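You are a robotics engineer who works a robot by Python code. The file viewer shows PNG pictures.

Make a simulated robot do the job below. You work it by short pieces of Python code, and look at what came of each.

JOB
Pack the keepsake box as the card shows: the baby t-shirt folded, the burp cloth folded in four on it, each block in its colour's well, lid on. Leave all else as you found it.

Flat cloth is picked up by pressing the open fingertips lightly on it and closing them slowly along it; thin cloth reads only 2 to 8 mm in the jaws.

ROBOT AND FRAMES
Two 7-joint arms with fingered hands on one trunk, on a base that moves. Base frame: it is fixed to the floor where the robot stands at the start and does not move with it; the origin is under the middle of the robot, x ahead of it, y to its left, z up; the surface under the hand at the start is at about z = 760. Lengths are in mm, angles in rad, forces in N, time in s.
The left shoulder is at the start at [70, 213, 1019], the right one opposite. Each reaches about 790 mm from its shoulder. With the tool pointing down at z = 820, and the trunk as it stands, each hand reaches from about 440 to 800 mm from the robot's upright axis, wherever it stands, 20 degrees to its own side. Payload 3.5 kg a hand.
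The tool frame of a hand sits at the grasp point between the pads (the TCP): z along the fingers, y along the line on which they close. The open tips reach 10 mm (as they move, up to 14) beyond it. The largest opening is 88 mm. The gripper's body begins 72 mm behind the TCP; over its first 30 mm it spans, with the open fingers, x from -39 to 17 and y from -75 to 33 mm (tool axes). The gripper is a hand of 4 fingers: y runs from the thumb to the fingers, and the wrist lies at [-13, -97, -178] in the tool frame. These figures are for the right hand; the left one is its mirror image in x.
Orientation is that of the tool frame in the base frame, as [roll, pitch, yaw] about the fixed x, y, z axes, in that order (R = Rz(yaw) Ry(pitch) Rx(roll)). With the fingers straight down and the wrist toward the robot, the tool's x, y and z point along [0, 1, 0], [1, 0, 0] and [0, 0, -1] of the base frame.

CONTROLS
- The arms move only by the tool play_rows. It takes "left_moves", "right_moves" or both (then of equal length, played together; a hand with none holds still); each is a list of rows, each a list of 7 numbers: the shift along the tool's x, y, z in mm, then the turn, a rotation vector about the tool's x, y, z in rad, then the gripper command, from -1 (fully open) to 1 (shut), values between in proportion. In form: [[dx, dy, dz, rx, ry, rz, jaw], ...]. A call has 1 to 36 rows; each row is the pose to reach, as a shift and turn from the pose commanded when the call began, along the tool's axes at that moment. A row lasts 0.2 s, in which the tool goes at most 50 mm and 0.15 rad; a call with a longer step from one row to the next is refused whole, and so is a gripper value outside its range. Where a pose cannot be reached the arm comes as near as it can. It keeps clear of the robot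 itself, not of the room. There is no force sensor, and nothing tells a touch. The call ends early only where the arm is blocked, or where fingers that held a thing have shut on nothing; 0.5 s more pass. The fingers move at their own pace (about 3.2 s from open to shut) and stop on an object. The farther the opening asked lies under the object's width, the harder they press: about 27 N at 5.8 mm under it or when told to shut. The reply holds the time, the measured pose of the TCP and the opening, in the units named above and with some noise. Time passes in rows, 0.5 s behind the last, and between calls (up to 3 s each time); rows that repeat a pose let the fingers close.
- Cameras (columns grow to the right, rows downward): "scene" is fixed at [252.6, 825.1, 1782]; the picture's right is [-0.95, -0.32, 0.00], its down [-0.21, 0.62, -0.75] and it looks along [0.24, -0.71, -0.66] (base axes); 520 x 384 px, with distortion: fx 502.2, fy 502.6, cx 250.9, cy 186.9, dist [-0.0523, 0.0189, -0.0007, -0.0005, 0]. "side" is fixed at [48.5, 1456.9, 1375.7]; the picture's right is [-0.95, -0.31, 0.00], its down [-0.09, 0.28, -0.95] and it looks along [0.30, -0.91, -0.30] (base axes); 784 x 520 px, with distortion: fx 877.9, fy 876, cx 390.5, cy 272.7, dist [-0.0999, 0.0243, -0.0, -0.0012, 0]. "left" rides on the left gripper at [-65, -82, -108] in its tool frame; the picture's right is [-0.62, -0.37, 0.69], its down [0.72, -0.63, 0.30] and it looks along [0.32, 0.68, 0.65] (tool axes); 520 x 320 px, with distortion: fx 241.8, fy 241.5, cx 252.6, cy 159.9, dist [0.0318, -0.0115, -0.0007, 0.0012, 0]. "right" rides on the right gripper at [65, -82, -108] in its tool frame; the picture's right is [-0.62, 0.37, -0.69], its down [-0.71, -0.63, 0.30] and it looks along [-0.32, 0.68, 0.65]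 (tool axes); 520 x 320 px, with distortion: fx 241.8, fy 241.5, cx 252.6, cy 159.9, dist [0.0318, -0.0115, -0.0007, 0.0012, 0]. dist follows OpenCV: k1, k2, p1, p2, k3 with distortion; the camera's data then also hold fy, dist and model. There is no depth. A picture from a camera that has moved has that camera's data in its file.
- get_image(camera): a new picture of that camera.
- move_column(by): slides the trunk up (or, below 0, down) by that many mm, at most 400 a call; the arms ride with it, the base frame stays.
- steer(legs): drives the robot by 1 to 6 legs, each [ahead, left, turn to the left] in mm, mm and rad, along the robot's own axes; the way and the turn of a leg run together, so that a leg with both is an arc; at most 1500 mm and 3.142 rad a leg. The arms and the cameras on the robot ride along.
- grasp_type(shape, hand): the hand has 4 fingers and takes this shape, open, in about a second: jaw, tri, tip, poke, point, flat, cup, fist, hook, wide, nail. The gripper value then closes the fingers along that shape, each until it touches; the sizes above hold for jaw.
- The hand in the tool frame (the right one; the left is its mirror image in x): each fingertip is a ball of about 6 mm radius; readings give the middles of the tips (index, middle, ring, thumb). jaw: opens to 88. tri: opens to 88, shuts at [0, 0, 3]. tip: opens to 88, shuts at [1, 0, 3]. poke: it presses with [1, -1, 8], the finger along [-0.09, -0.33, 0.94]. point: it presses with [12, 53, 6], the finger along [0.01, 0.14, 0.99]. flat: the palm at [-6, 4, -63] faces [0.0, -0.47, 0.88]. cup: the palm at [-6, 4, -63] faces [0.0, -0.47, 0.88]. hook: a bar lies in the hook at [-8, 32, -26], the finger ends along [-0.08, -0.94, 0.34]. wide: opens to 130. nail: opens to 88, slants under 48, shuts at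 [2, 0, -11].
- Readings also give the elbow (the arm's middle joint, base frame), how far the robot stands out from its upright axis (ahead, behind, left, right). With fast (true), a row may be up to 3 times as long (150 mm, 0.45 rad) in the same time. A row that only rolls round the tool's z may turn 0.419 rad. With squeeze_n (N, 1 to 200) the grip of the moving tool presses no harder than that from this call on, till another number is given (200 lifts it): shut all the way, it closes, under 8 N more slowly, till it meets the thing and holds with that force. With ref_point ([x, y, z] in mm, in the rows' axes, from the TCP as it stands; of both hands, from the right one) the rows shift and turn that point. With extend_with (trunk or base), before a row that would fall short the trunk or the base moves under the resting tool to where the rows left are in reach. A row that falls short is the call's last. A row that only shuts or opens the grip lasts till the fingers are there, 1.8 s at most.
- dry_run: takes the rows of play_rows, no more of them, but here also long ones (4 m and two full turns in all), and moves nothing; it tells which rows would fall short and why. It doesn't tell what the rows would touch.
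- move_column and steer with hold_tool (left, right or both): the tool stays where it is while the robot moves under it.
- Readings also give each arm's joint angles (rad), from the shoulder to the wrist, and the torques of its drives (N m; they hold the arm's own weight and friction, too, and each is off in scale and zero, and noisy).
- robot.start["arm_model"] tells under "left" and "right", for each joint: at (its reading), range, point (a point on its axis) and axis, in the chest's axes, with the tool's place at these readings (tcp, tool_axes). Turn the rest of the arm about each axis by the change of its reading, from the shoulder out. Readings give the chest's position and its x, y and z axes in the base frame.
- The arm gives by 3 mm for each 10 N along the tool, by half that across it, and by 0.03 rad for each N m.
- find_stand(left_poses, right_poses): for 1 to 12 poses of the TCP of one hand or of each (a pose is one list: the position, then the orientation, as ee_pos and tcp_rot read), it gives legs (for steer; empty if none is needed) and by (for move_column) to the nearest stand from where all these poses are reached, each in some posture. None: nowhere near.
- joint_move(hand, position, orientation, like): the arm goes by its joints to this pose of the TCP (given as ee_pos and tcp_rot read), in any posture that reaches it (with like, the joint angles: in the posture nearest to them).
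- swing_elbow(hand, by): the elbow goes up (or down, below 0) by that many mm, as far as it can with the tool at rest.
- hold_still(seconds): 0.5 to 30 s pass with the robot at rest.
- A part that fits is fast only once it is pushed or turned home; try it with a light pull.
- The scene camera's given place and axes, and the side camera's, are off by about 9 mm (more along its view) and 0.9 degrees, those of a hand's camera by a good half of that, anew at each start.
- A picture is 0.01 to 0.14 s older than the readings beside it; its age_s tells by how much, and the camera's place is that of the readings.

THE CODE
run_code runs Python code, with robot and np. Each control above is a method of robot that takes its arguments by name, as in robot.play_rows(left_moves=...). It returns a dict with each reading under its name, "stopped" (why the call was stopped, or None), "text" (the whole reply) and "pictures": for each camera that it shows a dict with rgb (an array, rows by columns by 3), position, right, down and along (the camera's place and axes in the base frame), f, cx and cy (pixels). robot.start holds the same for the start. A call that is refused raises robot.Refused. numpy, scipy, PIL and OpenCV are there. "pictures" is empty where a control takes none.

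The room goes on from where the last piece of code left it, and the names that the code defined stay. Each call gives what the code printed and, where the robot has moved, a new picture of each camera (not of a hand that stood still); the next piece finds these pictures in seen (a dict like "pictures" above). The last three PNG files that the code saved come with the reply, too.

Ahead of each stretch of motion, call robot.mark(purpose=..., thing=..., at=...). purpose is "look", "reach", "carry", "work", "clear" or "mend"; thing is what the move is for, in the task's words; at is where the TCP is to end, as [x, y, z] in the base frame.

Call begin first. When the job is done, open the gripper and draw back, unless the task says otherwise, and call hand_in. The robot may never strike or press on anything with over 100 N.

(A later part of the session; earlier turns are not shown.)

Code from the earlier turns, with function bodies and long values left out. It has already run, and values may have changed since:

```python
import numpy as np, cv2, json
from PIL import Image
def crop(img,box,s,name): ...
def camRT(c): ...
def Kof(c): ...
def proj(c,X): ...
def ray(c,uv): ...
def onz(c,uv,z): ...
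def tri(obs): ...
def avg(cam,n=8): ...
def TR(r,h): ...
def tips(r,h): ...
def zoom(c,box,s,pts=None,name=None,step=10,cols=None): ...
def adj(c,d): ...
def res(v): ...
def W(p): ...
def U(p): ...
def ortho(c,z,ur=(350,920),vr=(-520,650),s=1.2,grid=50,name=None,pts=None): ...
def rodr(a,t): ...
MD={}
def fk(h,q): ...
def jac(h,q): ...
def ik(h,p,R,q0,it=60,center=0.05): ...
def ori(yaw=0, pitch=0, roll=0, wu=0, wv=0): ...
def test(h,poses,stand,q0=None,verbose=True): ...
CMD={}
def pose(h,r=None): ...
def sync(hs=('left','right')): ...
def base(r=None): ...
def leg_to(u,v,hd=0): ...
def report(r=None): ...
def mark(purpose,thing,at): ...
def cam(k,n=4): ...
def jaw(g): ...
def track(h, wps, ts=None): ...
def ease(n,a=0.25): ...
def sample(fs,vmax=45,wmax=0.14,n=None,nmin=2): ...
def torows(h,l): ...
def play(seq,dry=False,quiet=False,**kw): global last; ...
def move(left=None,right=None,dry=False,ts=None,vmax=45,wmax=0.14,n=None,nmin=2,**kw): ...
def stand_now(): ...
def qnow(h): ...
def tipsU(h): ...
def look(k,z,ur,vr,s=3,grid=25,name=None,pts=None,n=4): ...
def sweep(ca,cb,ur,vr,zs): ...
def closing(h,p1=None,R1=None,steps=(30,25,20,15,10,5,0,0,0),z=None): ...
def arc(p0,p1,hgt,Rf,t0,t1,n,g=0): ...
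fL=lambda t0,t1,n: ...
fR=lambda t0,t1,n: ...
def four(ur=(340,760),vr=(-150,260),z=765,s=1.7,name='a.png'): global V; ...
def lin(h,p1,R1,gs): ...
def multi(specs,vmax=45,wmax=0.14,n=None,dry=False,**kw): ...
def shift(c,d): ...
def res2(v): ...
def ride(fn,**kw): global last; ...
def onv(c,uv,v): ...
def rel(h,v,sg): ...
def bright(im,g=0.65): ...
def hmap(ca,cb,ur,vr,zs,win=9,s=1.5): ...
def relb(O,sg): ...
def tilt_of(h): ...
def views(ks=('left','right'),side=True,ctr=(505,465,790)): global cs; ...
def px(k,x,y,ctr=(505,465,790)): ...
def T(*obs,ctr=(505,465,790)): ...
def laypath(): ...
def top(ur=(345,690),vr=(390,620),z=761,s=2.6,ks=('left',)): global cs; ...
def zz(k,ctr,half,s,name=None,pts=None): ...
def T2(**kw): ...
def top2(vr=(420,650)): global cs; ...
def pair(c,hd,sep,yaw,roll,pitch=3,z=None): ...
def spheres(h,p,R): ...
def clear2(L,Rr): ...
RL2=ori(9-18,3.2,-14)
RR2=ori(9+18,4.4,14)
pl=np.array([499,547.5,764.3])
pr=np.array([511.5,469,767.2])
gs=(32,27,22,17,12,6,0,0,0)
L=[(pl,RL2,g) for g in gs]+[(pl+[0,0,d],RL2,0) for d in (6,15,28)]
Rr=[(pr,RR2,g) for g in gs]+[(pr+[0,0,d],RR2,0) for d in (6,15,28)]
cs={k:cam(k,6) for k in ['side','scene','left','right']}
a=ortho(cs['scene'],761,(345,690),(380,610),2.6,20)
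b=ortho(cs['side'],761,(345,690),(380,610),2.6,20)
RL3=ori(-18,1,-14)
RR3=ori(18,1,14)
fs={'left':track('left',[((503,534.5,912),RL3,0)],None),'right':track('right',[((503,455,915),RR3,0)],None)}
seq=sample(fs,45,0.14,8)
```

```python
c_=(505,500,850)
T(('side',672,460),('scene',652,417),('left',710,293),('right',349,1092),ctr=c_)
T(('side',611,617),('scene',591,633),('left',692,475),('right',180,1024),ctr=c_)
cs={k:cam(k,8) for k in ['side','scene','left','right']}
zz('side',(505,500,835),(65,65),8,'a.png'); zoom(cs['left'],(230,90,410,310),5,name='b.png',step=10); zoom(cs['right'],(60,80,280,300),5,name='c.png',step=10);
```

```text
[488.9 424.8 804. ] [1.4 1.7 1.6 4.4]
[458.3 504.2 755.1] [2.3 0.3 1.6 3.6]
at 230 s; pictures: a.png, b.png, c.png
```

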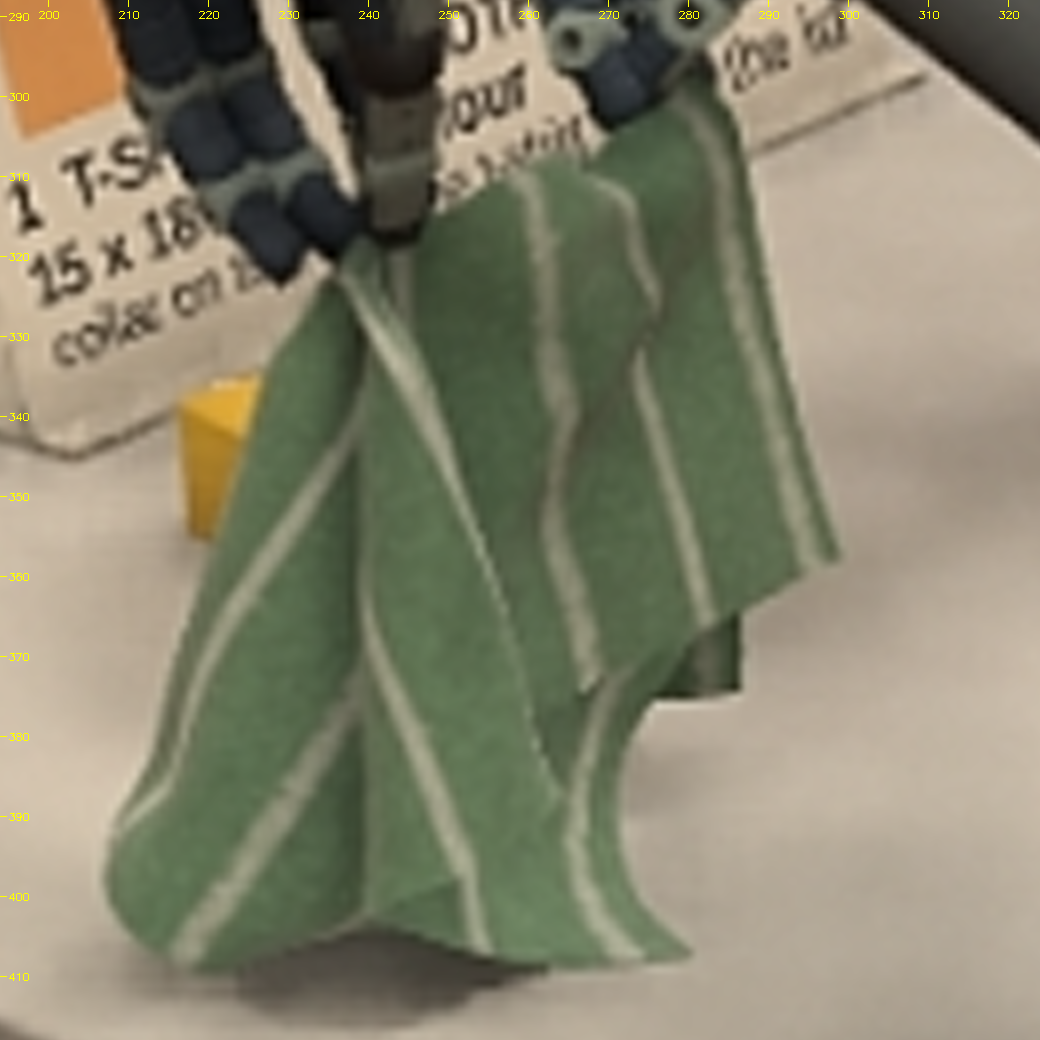

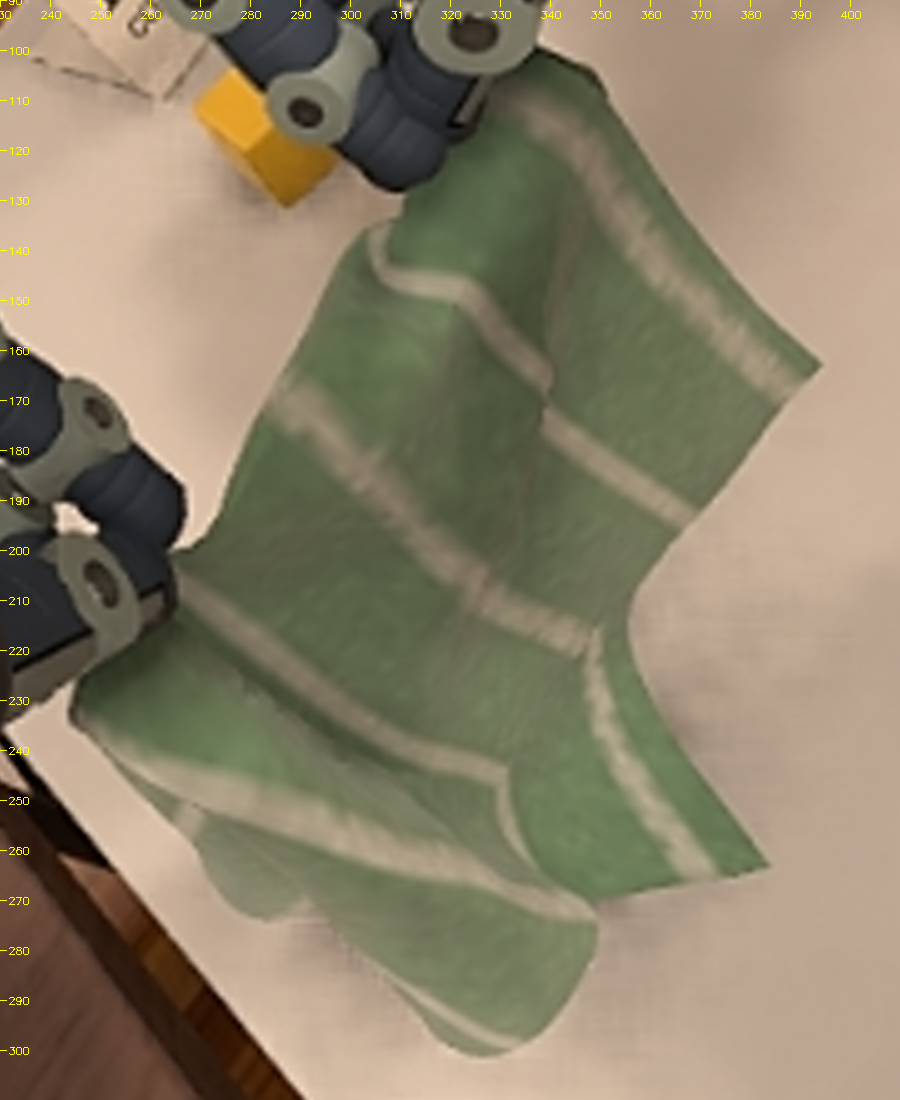

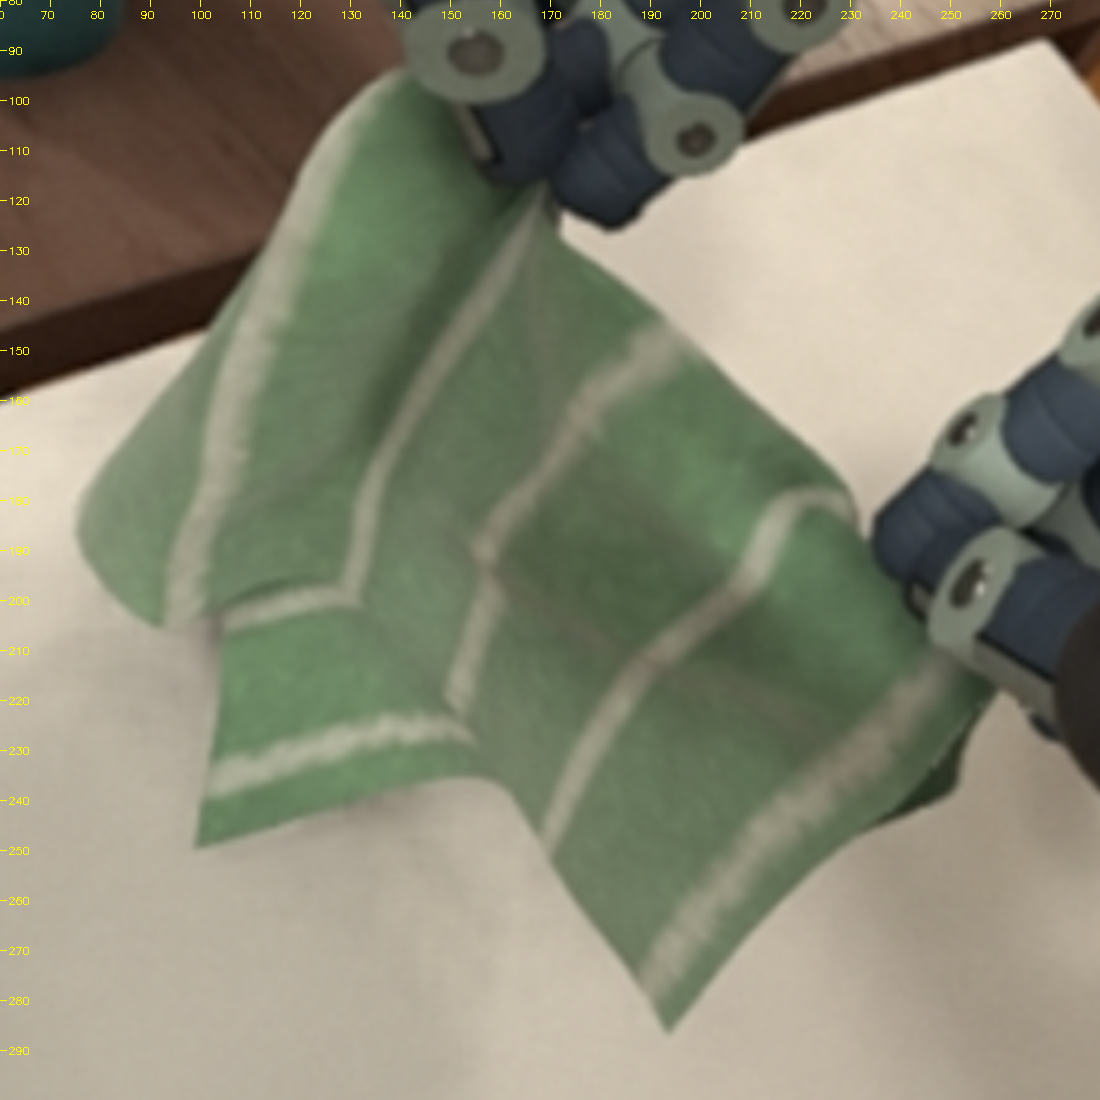

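```python
def tiltpair(pl,ang,sep=79.5,la=0.65):
    a=np.radians(ang); pl=np.array(pl,float)
    pr=pl+np.array([0,-sep*np.cos(a),3-sep*np.sin(a)])
    return (pl,ori(-18,1,-14,wu=ang*la),0),(pr,ori(18,1,14,wu=ang),0)
S=[tiltpair((503,534.5-8*t,912+38*t),33*t) for t in ease(7)]
L=[s[0] for s in S]; Rr=[s[1] for s in S]
print(Rr[-1][0],Rr[-1][1][:,2].round(2),clear2(L,Rr))
test('left',[L[-1][:2]],stand_now(),qnow('left')); test('right',[Rr[-1][:2]],stand_now(),qnow('right'))
play({'left':L,'right':Rr},dry=True)
```

```text
[503.    459.826 909.701] [-0.06  0.73 -0.69] [23, 26, 30, 34, 38, 41, 41]
left [503. 526. 950.] err 0.0 0.000 q [ 2.52  0.26  0.91  1.81  0.88 -0.26 -0.37] marg 0.44 j1 elbow [ 249.  723. 1247.]
right [503. 460. 910.] err 0.0 0.000 q [ 1.85  0.81  1.26  2.02  0.31  0.16 -0.44] marg 0.50 j4 elbow [ 286.   50. 1074.]
every row is in reach
left fingertips at the last pose, as now bent (base frame): [[647.0, 329.0, 946.0], [654.0, 344.0, 949.0], [660.0, 355.0, 954.0], [644.0, 338.0, 950.0]]
right fingertips at the last pose, as now bent (base frame): [[630.0, 280.0, 913.0], [633.0, 270.0, 902.0], [629.0, 259.0, 894.0], [626.0, 273.0, 911.0]]
at 230 s; pictures: scene, side
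```

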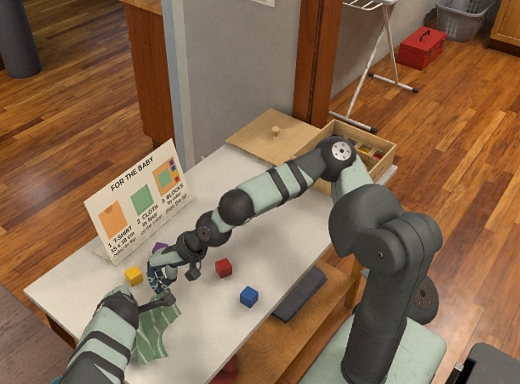

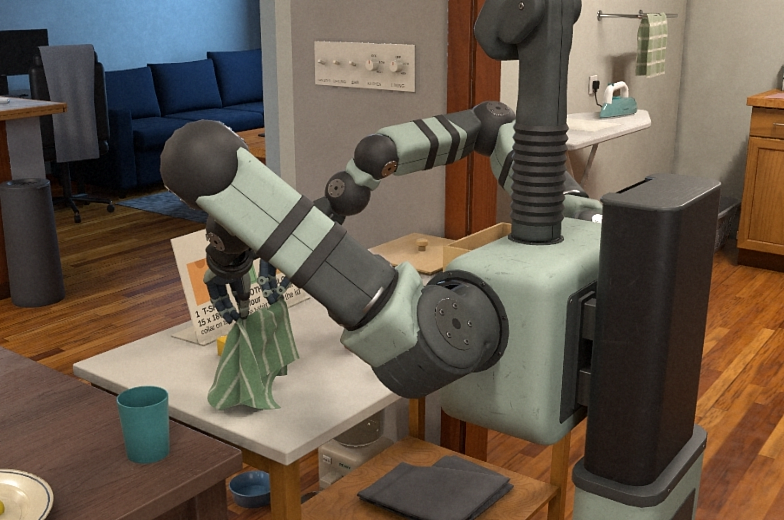

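```python
S=[tiltpair((503,534.5,912+2*t),33*t) for t in ease(7)]
L=[s[0] for s in S]; Rr=[s[1] for s in S]
print(Rr[-1][0],clear2(L,Rr))
test('right',[Rr[-1][:2]],stand_now(),qnow('right'))
mark('mend','burp cloth',Rr[-1][0])
play({'left':L,'right':Rr})
def v3(ctr=(505,500,835)):
    global cs
    cs={k:cam(k,6) for k in ['side','scene','left','right']}
    a=zz('side',ctr,(65,65),6); b=zz('scene',ctr,(50,50),7.8)
    Image.fromarray(np.hstack([a,b[:a.shape[0]]]) if b.shape[0]>=a.shape[0] else a).save('a.png')
    zoom(cs['left'],(180,40,480,320),3.4,name='b.png',step=20); zoom(cs['right'],(20,40,320,320),3.4,name='c.png',step=20)
v3()
```

```text
[503.    467.826 873.701] [23, 26, 30, 34, 38, 41, 41]
right [503. 468. 874.] err 0.0 0.000 q [ 1.76  0.78  1.23  2.    0.23  0.22 -0.52] marg 0.51 j4 elbow [ 296.   57. 1055.]
rows 7
t 232.3 stopped None base [  3.02  455.663   0.003] chest z 1019.6
left [503.  534.4 914.1] meas-cmd [ 0.  -0.1  0.1] rot 0.005 gap 3.0 
   q [ 2.56  0.23  0.78  1.93  0.73 -0.17 -0.28] tau [11.38, 0.64, 3.68, -3.51, -0.22, 0.43, -0.01] 
   tips [[-6.5, 6.8, 2.4], [9.4, 4.8, 1.9], [22.0, 3.7, -2.7], [-0.2, 0.2, 0.2]]
right [502.7 466.6 873.2] meas-cmd [-0.3 -1.2 -0.5] rot 0.004 gap 5.5 
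   q [ 1.77  0.79  1.22  2.04  0.23  0.24 -0.52] tau [13.65, -0.33, 7.29, -0.65, -1.31, 0.05, 0.05] 
   tips [[6.3, 6.5, 1.5], [-9.9, 9.1, 3.2], [-23.3, 3.8, 0.0], [-0.4, 4.6, -2.3]]
at 233 s; pictures: scene, right, left, side, a.png, b.png, c.png
```

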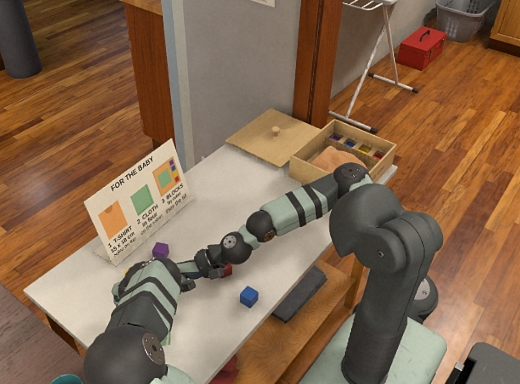

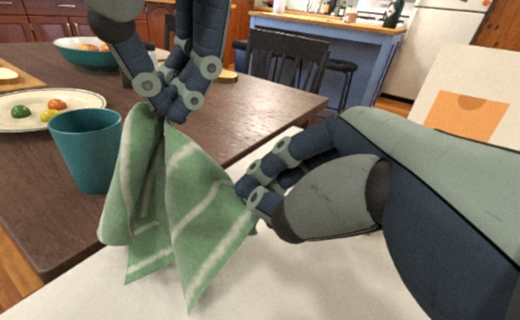

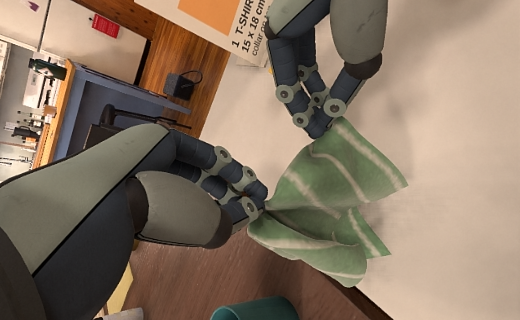

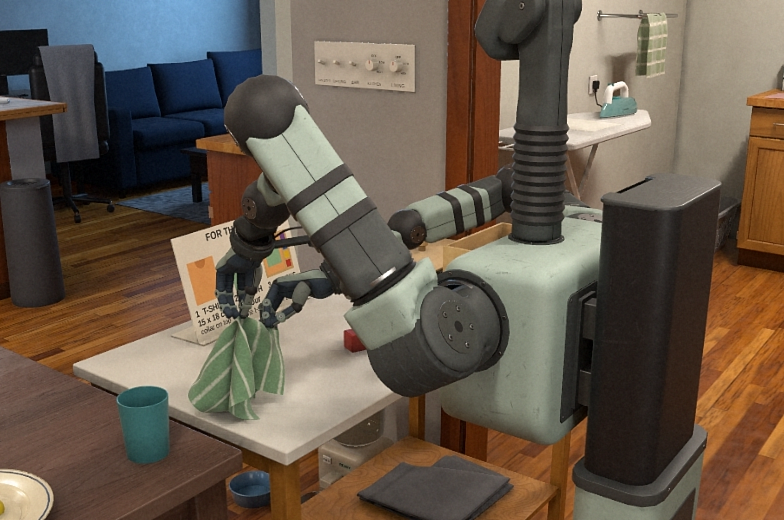

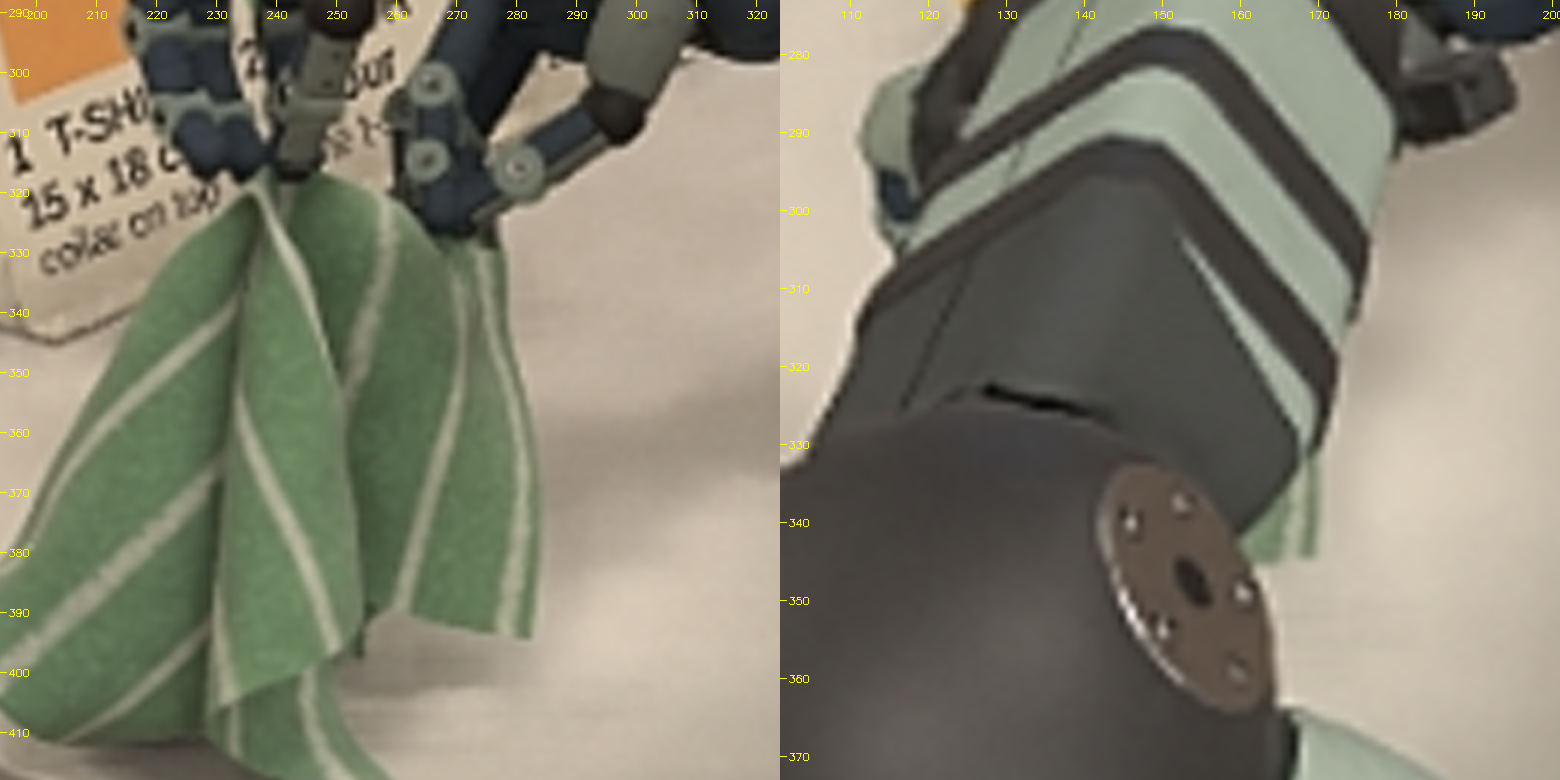

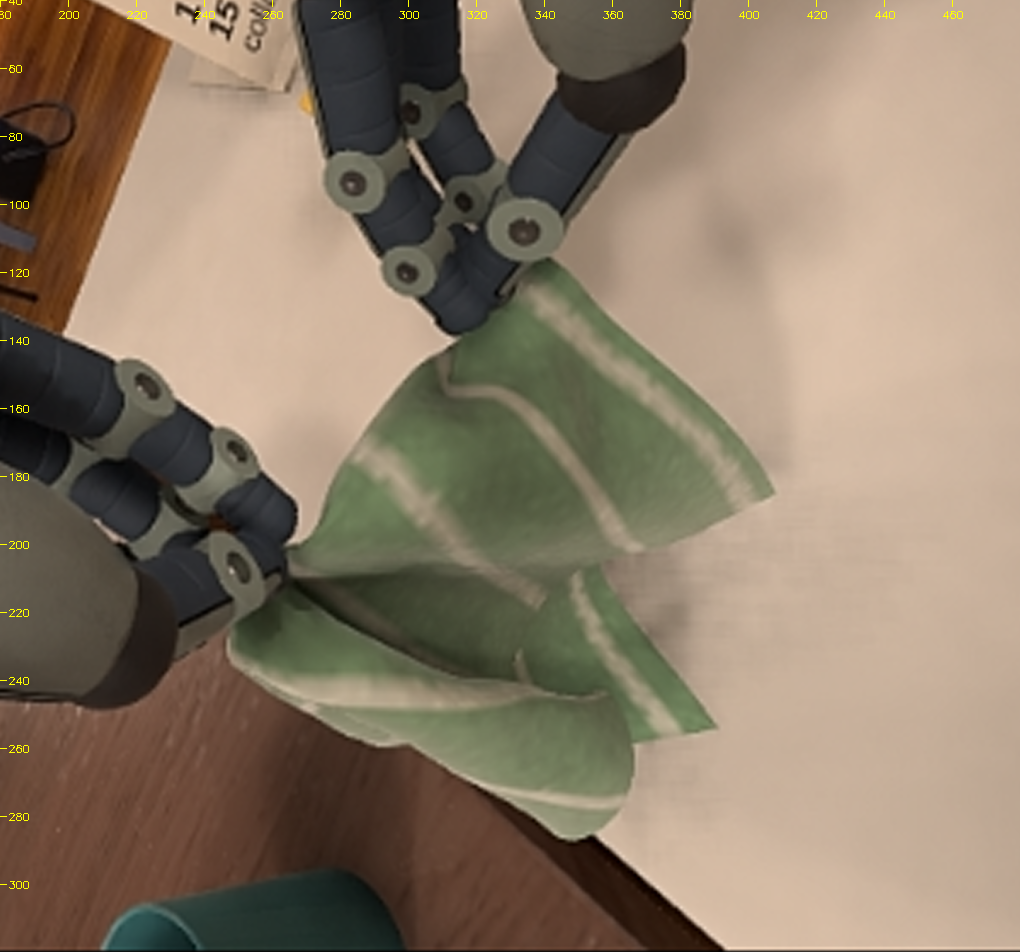

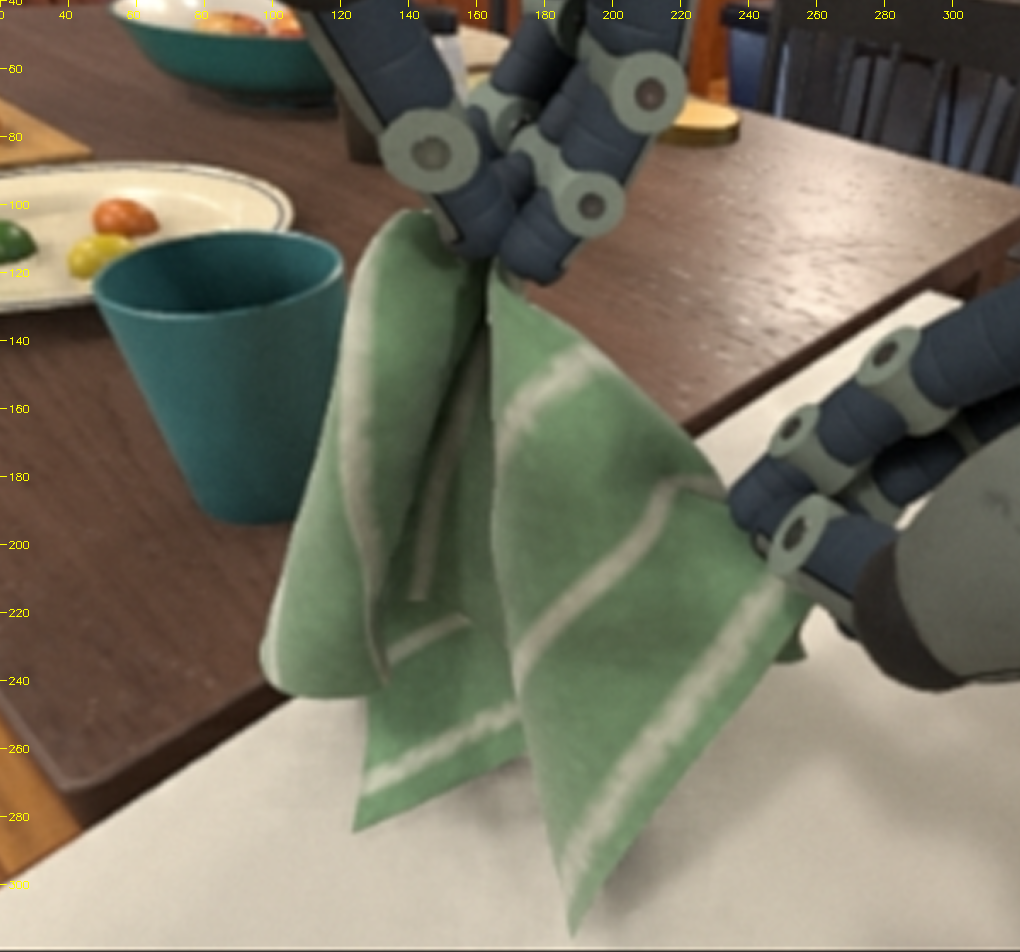

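```python
wl=[(520,528,912,24),(545,518,897,14),(570,507,870,6),(590,497,838,0),(602,491,812,0),(607,488,795,0)]
S=[tiltpair(w[:3],w[3],sep=78) for w in wl]
fs={'left':track('left',[s[0] for s in S],None),'right':track('right',[s[1] for s in S],None)}
seq=sample(fs,40,0.14,None)
print(len(seq['left']),clear2(seq['left'],seq['right']))
for h in seq: print(test(h,[(p,R) for p,R,g in seq[h]],stand_now(),qnow(h),verbose=False))
mark('mend','burp cloth',seq['right'][-1][0])
play(seq)
def v4(ur=(380,690),vr=(320,620),ctr=(520,480,775)):
    global cs
    cs={k:cam(k,6) for k in ['side','scene','left','right']}
    Image.fromarray(np.hstack([ortho(cs['scene'],761,ur,vr,2.2,20),ortho(cs['side'],761,ur,vr,2.2,20)])).save('a.png')
    zz('side',ctr,(110,60),5,'b.png')
    Image.fromarray(np.vstack([cv2.resize(cs[k]['rgb'],None,fx=1.8,fy=1.8,interpolation=cv2.INTER_CUBIC) for k in ('left','right')])).save('c.png')
v4()
```

```text
7 [40, 36, 31, 26, 21, 19, 20]
0.5093038575924513
0.5304546544096005
rows 7
t 234.5 stopped None base [  3.02  455.663   0.003] chest z 1020.1
left [607.  487.8 795.3] meas-cmd [ 0.  -0.2  0.3] rot 0.002 gap 2.8 
   q [ 2.04  0.26  0.72  1.52  0.32 -0.03 -0.42] tau [14.98, -0.84, 4.44, -2.4, -0.86, 0.37, -0.02] 
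   tips [[-7.6, 4.1, 1.7], [9.7, 4.8, 0.7], [22.0, 3.7, -2.7], [-0.3, 4.1, -1.3]]
right [606.3 409.3 797.8] meas-cmd [-0.7 -0.7 -0.2] rot 0.005 gap 5.5 
   q [ 1.87  0.44  1.06  1.51  0.58  0.04 -0.66] tau [16.19, -0.18, 6.51, -1.79, -1.0, 0.37, 0.02] 
   tips [[6.3, 6.5, 1.5], [-9.9, 9.1, 3.2], [-23.3, 3.8, 0.0], [-0.4, 4.6, -2.3]]
at 236 s; pictures: scene, right, left, side, a.png, b.png, c.png
```

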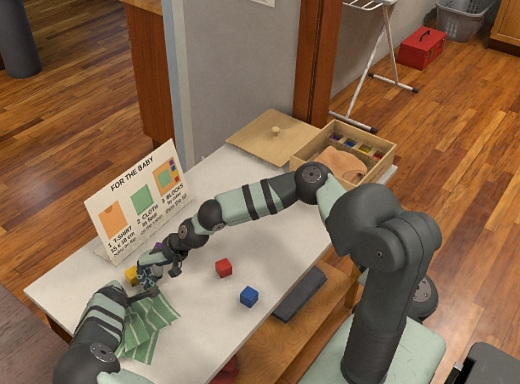

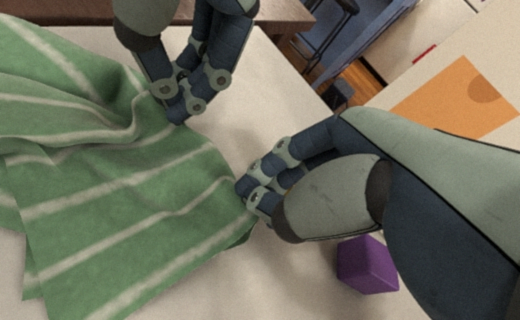

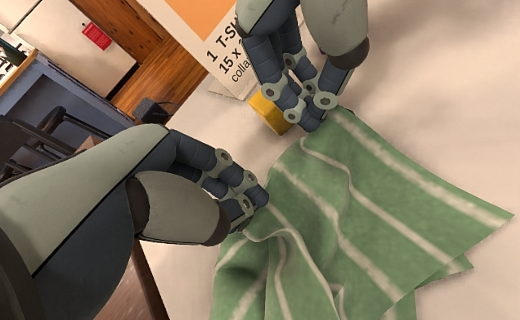

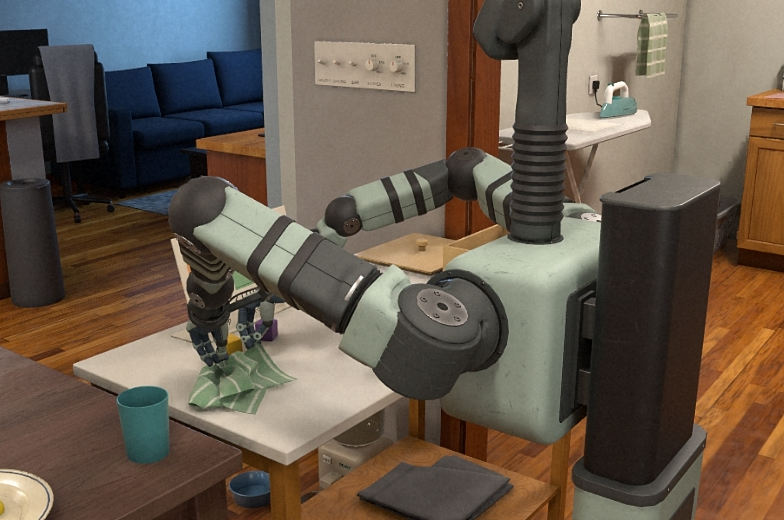

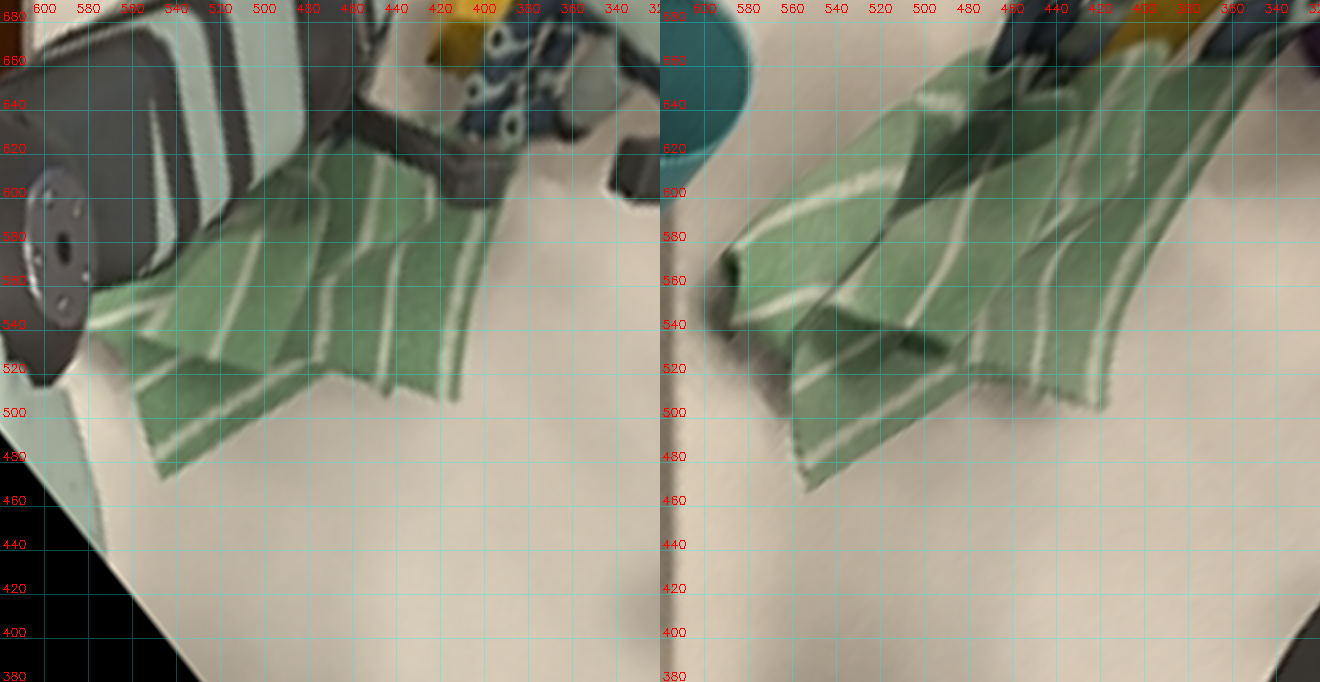

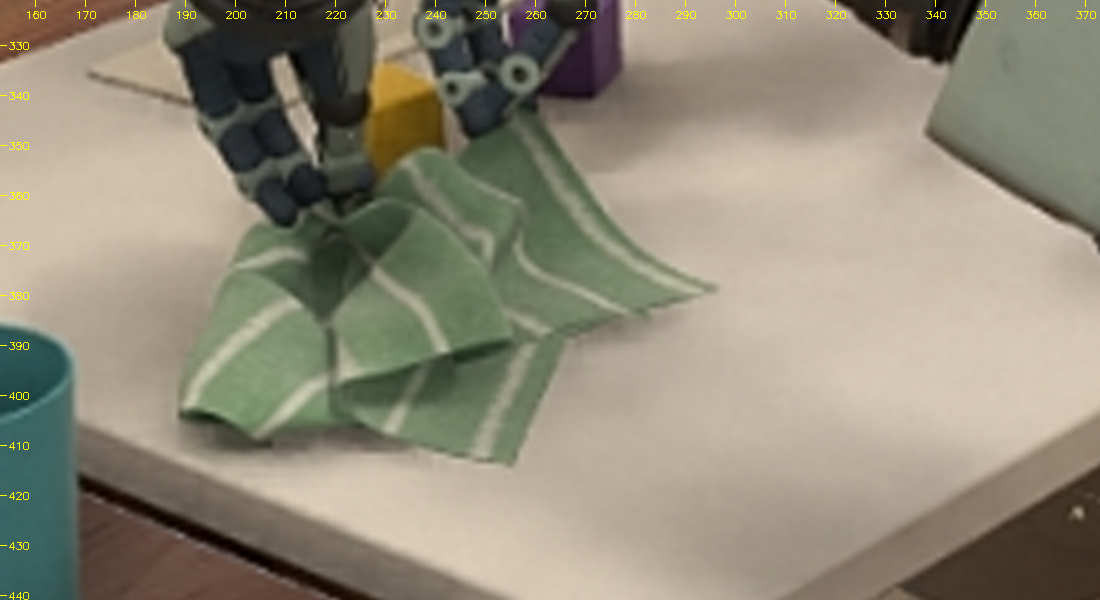

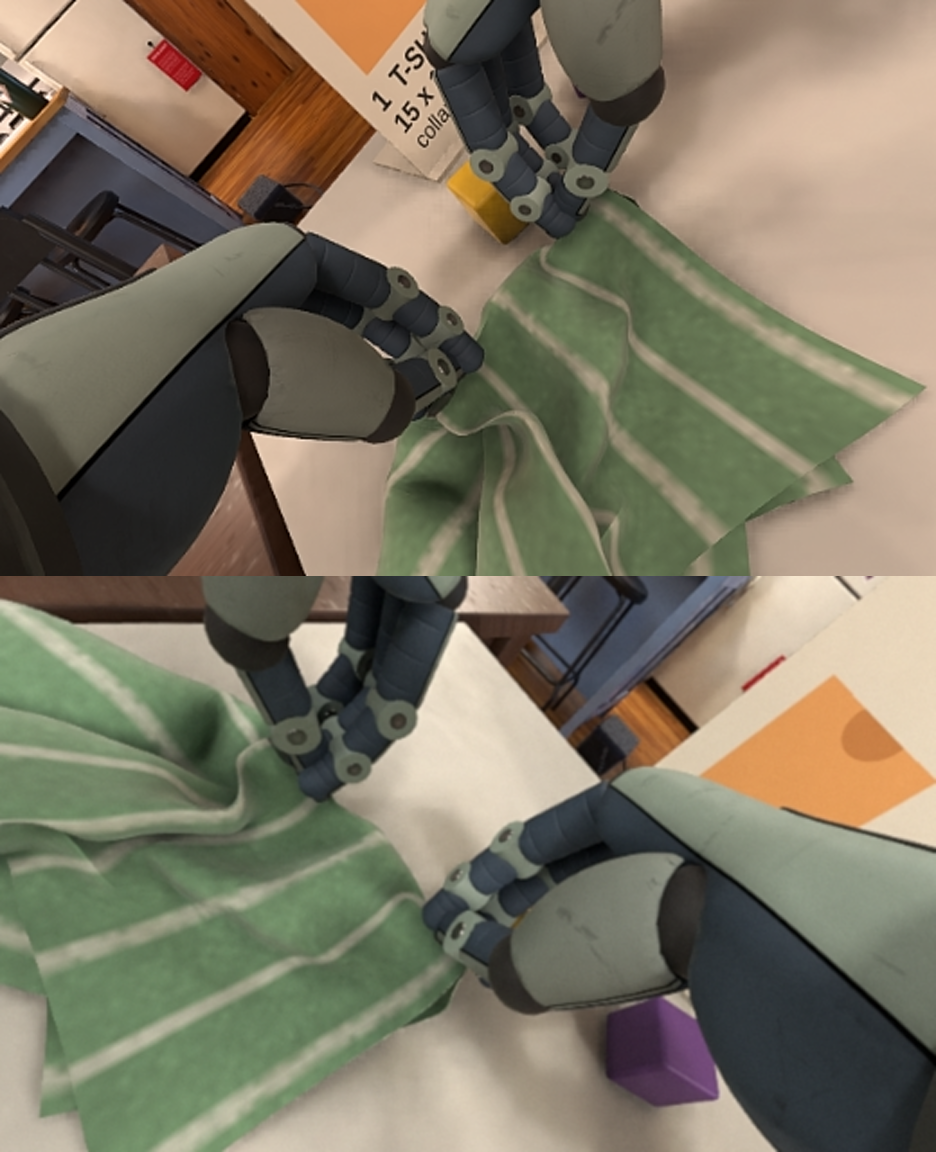

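```python
print(MD['left']['rg'].round(2).tolist(), MD['right']['rg'].round(2).tolist())
st=stand_now()
test('left',[((560,520,830),ori(0)),((530,525,820),ori(30)),((510,530,800),ori(60)),((500,530,780),ori(90)),((500,527,766),ori(115))],st,qnow('left'))
test('left',[((500,527,766),ori(-60))],st,qnow('left'))
test('right',[((535,425,770),ori(-12))],st,qnow('right'))
# second fold with the hands facing each other
for d in (70,76,82,90):
    print(d,clear2([((500,470,770),ori(-90,1.3))],[((500-d,470,770),ori(90,1.3))]),clear2([((500-d,470,770),ori(-90,1.3))],[((500,470,770),ori(90,1.3))]))
```

```text
[[-1.15, 2.97], [-0.4, 2.57], [-2.57, 2.57], [0.03, 2.51], [-1.47, 1.47], [-2.01, 2.01], [-3.0, 3.0]] [[-1.15, 2.97], [-0.4, 2.57], [-2.57, 2.57], [0.03, 2.51], [-1.47, 1.47], [-2.01, 2.01], [-3.0, 3.0]]
left [560 520 830] err 0.0 0.000 q [ 2.21  0.15  0.81  1.71  0.81  0.1  -0.05] marg 0.55 j2 elbow [ 315.  693. 1180.]
left [530 525 820] err 0.0 0.000 q [ 2.23 -0.09  0.78  1.69  1.07 -0.05  0.59] marg 0.31 j2 elbow [ 309.  624. 1185.]
left [510 530 800] err 0.0 0.000 q [ 2.15 -0.27  0.74  1.48  1.26 -0.35  0.98] marg 0.13 j2 elbow [ 312.  572. 1155.]
left [500 530 780] err 27.3 0.085 q [ 2.   -0.37  0.54  1.13  1.37 -0.76  1.19] marg 0.03 j2 elbow [ 322.  549. 1112.]
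left [500 527 766] err 75.8 0.236 q [ 1.97 -0.37  0.11  1.06  0.9  -1.3   1.76] marg 0.03 j2 elbow [ 330.  560. 1102.]
left [500 527 766] err 0.0 0.000 q [ 2.12  0.42  0.58  1.82  0.12 -0.12 -1.19] marg 0.69 j4 elbow [ 315.  775. 1144.]
right [535 425 770] err 0.0 0.000 q [ 2.03 -0.01  0.89  1.66  1.04  0.22  0.28] marg 0.39 j2 elbow [ 340.  269. 1136.]
70 [11] [11]
76 [16] [16]
82 [21] [21]
90 [25] [25]
at 236 s; pictures: none, as the robot has not moved
```

```python
pl,Rl=CMD['left']; pr,Rr_=CMD['right']
mark('mend','burp cloth',(538,421,790))
play({'left':[(pl,Rl,12),(pl+[0,0,2],Rl,22)],'right':[(pr,Rr_,12),(pr+[0,0,2],Rr_,22)]},quiet=True)
fs={'left':track('left',[((600,505,832),ori(-18,1,-12),30),((555,570,850),ori(-14,1,-6),34),((520,600,848),ori(-5,1.3,0),36)],[0.3,0.7,1]),
    'right':track('right',[((600,408,828),ori(15,1,11),30),((565,412,822),ori(2,1.3,5),34),((538,421,790),ori(-12,1.3,0),36)],[0.3,0.65,1])}
seq=sample(fs,40,0.14,None)
print(len(seq['left']),clear2(seq['left'],seq['right']))
for h in seq: print(test(h,[(p,R) for p,R,g in seq[h]],stand_now(),qnow(h),verbose=False))
play(seq)
cs={k:cam(k,6) for k in ['side','scene','left','right']}
Image.fromarray(np.hstack([ortho(cs['scene'],761,(380,690),(320,620),2.2,20),ortho(cs['side'],761,(380,690),(320,620),2.2,20)])).save('a.png')
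zz('side',(520,480,775),(110,60),5,'b.png')
ortho(cs['right'],760,(470,620),(370,520),6,10,name='c.png',pts=[t[:2] for t in tipsU('right')]);
```

```text
8 [19, 20, 23, 28, 37, 36, 38, 41]
0.5041734608152875
0.382942530486635
rows 8
t 240.5 stopped None base [  3.02  455.663   0.003] chest z 1020.1
left [519.2 600.4 848.2] meas-cmd [-0.8  0.4  0.2] rot 0.006 gap 34.7 
   q [ 2.44  0.42  0.64  2.07  0.66  0.19 -0.17] tau [12.5, -2.4, 4.1, -2.6, -0.26, 0.46, 0.04] 
   tips [[-5.3, 22.7, 2.8], [9.1, 24.2, 3.9], [22.6, 23.6, 0.5], [0.1, -23.8, 1.5]]
right [537.9 421.2 790. ] meas-cmd [-0.1  0.2 -0. ] rot 0.005 gap 33.6 
   q [1.97 0.1  1.09 1.7  1.23 0.32 0.23] tau [15.57, 1.5, 5.58, -1.94, 0.19, 0.49, 0.02] 
   tips [[5.2, 23.0, 3.6], [-9.0, 23.7, 4.2], [-22.5, 24.4, 0.0], [-0.9, -24.2, 2.3]]
at 241 s; pictures: scene, right, left, side, a.png, b.png, c.png
```

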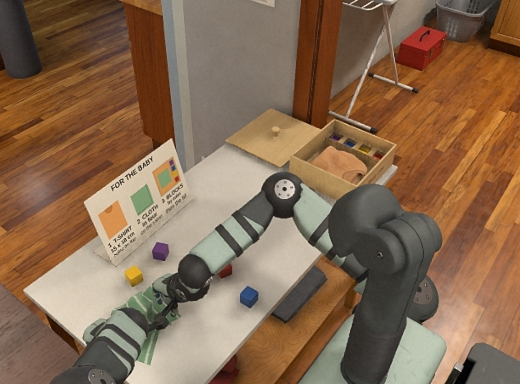

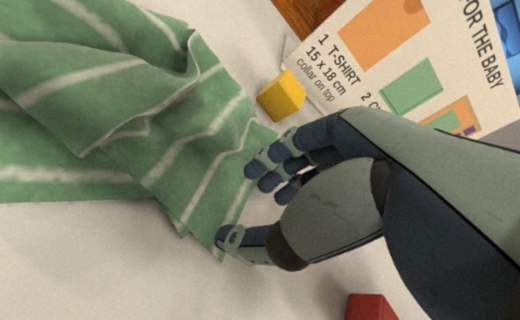

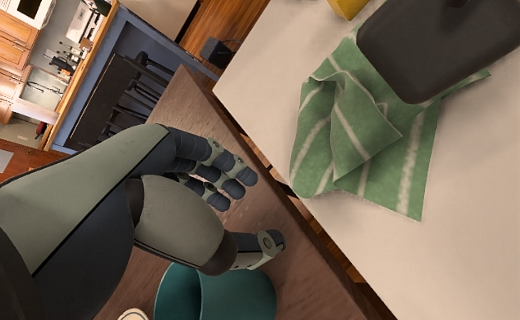

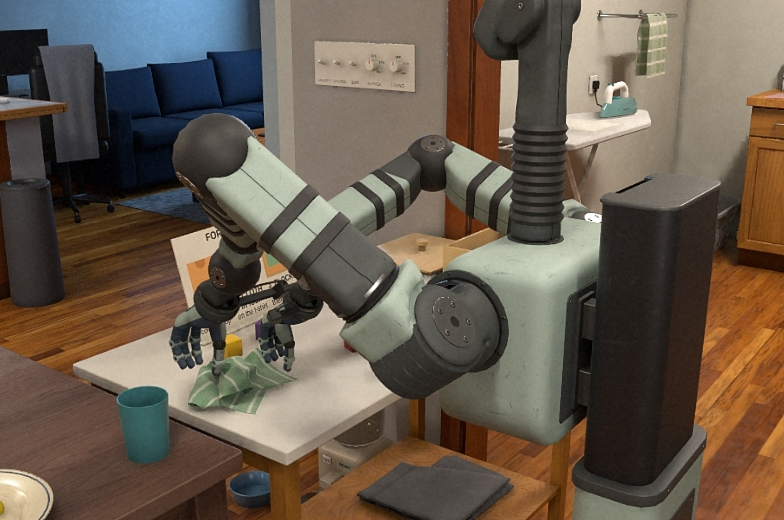

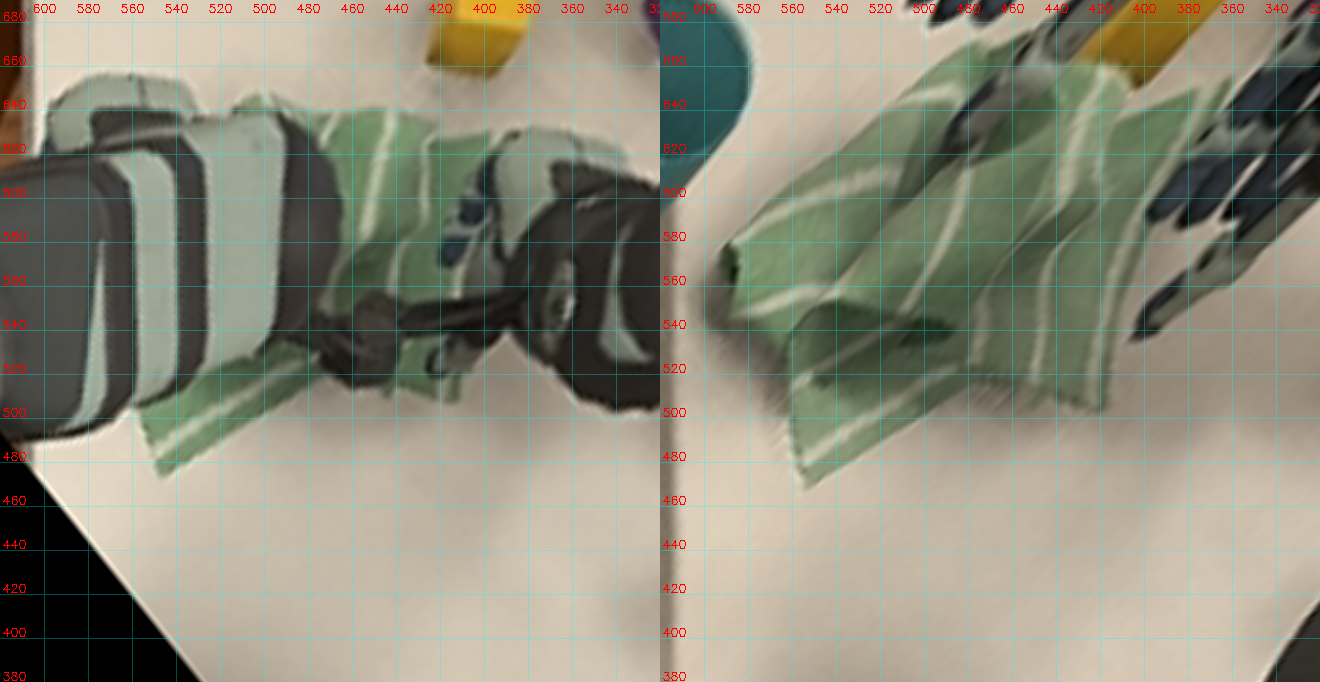

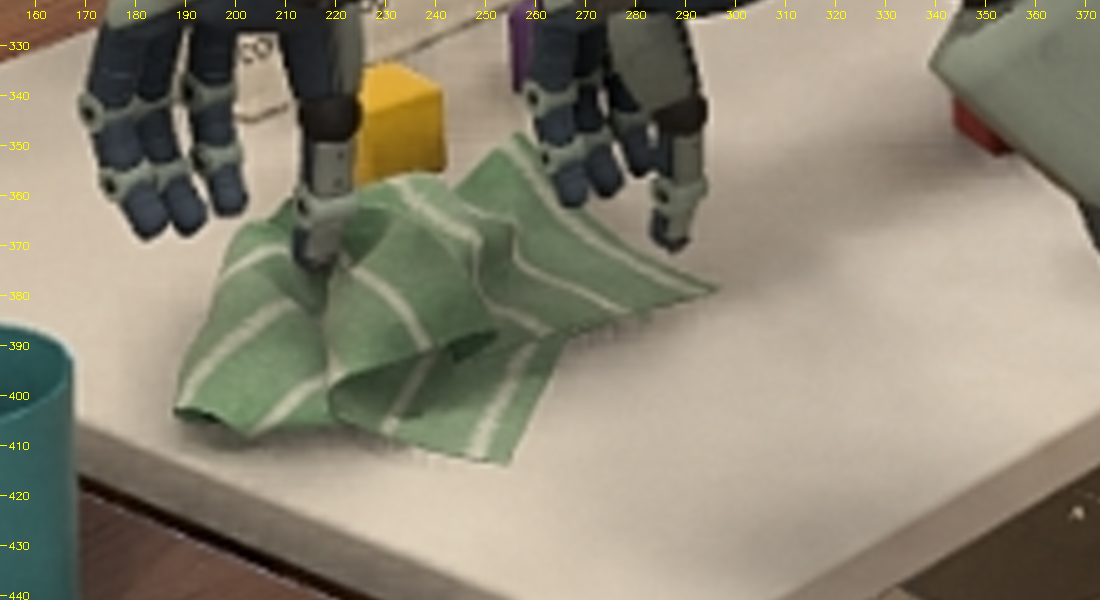

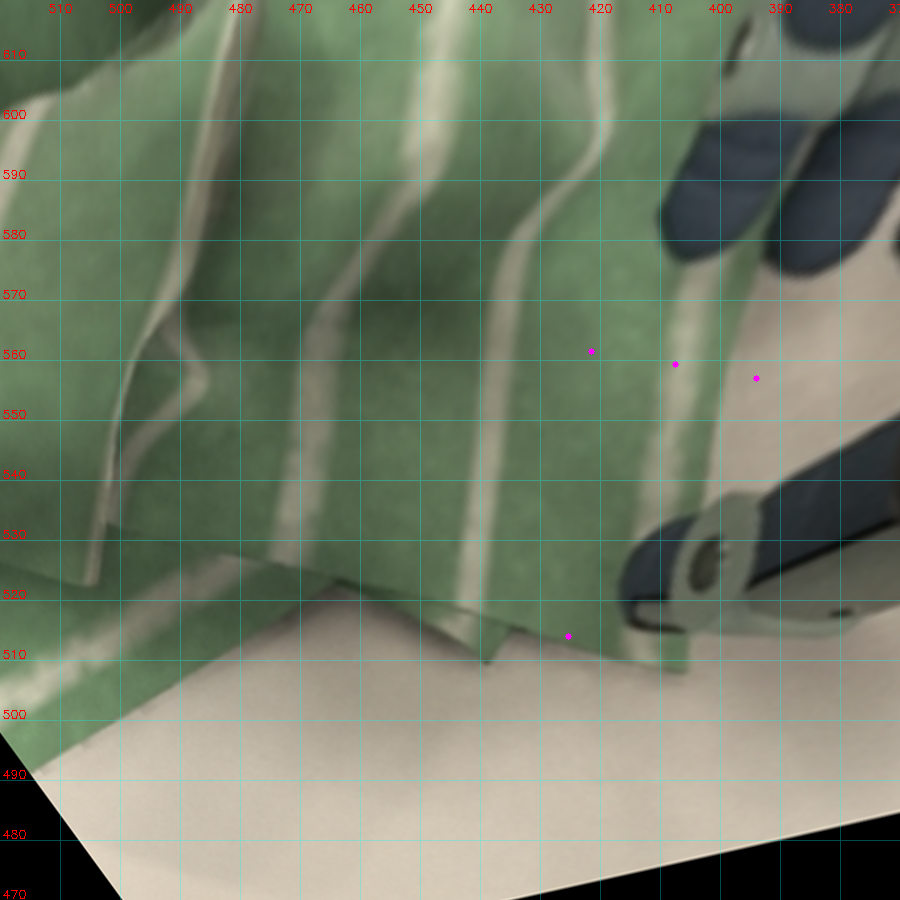

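```python
mark('mend','burp cloth',(545,421.5,768))
R=ori(-10,3.0); p=np.array([545,421.5,765.2])
play({'right':[((543,421.5,778),R,36),((545,421.5,769),R,36),(p,R,36)]})
print(np.round(tipsU('right'),1))
```

```text
rows 3
t 241.6 stopped None base [  3.02  455.663   0.003] chest z 1020.1
left [519.4 599.6 848. ] meas-cmd [-0.6 -0.4 -0. ] rot 0.007 gap 34.7 
   q [ 2.43  0.41  0.64  2.06  0.66  0.19 -0.17] tau [11.4, -2.72, 3.9, -3.08, -0.46, 0.34, -0.05] 
   tips [[-5.3, 22.7, 2.8], [9.1, 24.2, 3.9], [22.6, 23.6, 0.5], [0.1, -23.8, 1.5]]
right [545.4 422.3 769.5] meas-cmd [0.4 0.8 4.3] rot 0.007 gap 35.0 
   q [1.92 0.09 1.04 1.68 1.16 0.39 0.19] tau [11.82, 0.68, 3.48, -1.33, -0.17, -0.17, -0.02] 
   tips [[5.2, 23.0, 3.6], [-9.0, 23.7, 4.2], [-22.5, 24.4, 0.0], [-1.4, -24.7, 2.0]]
[[569.1 423.5 767.2]
 [567.4 409.4 766.5]
 [565.6 396.  770.7]
 [520.9 425.1 766.2]]
at 242 s; pictures: scene, right, side
```

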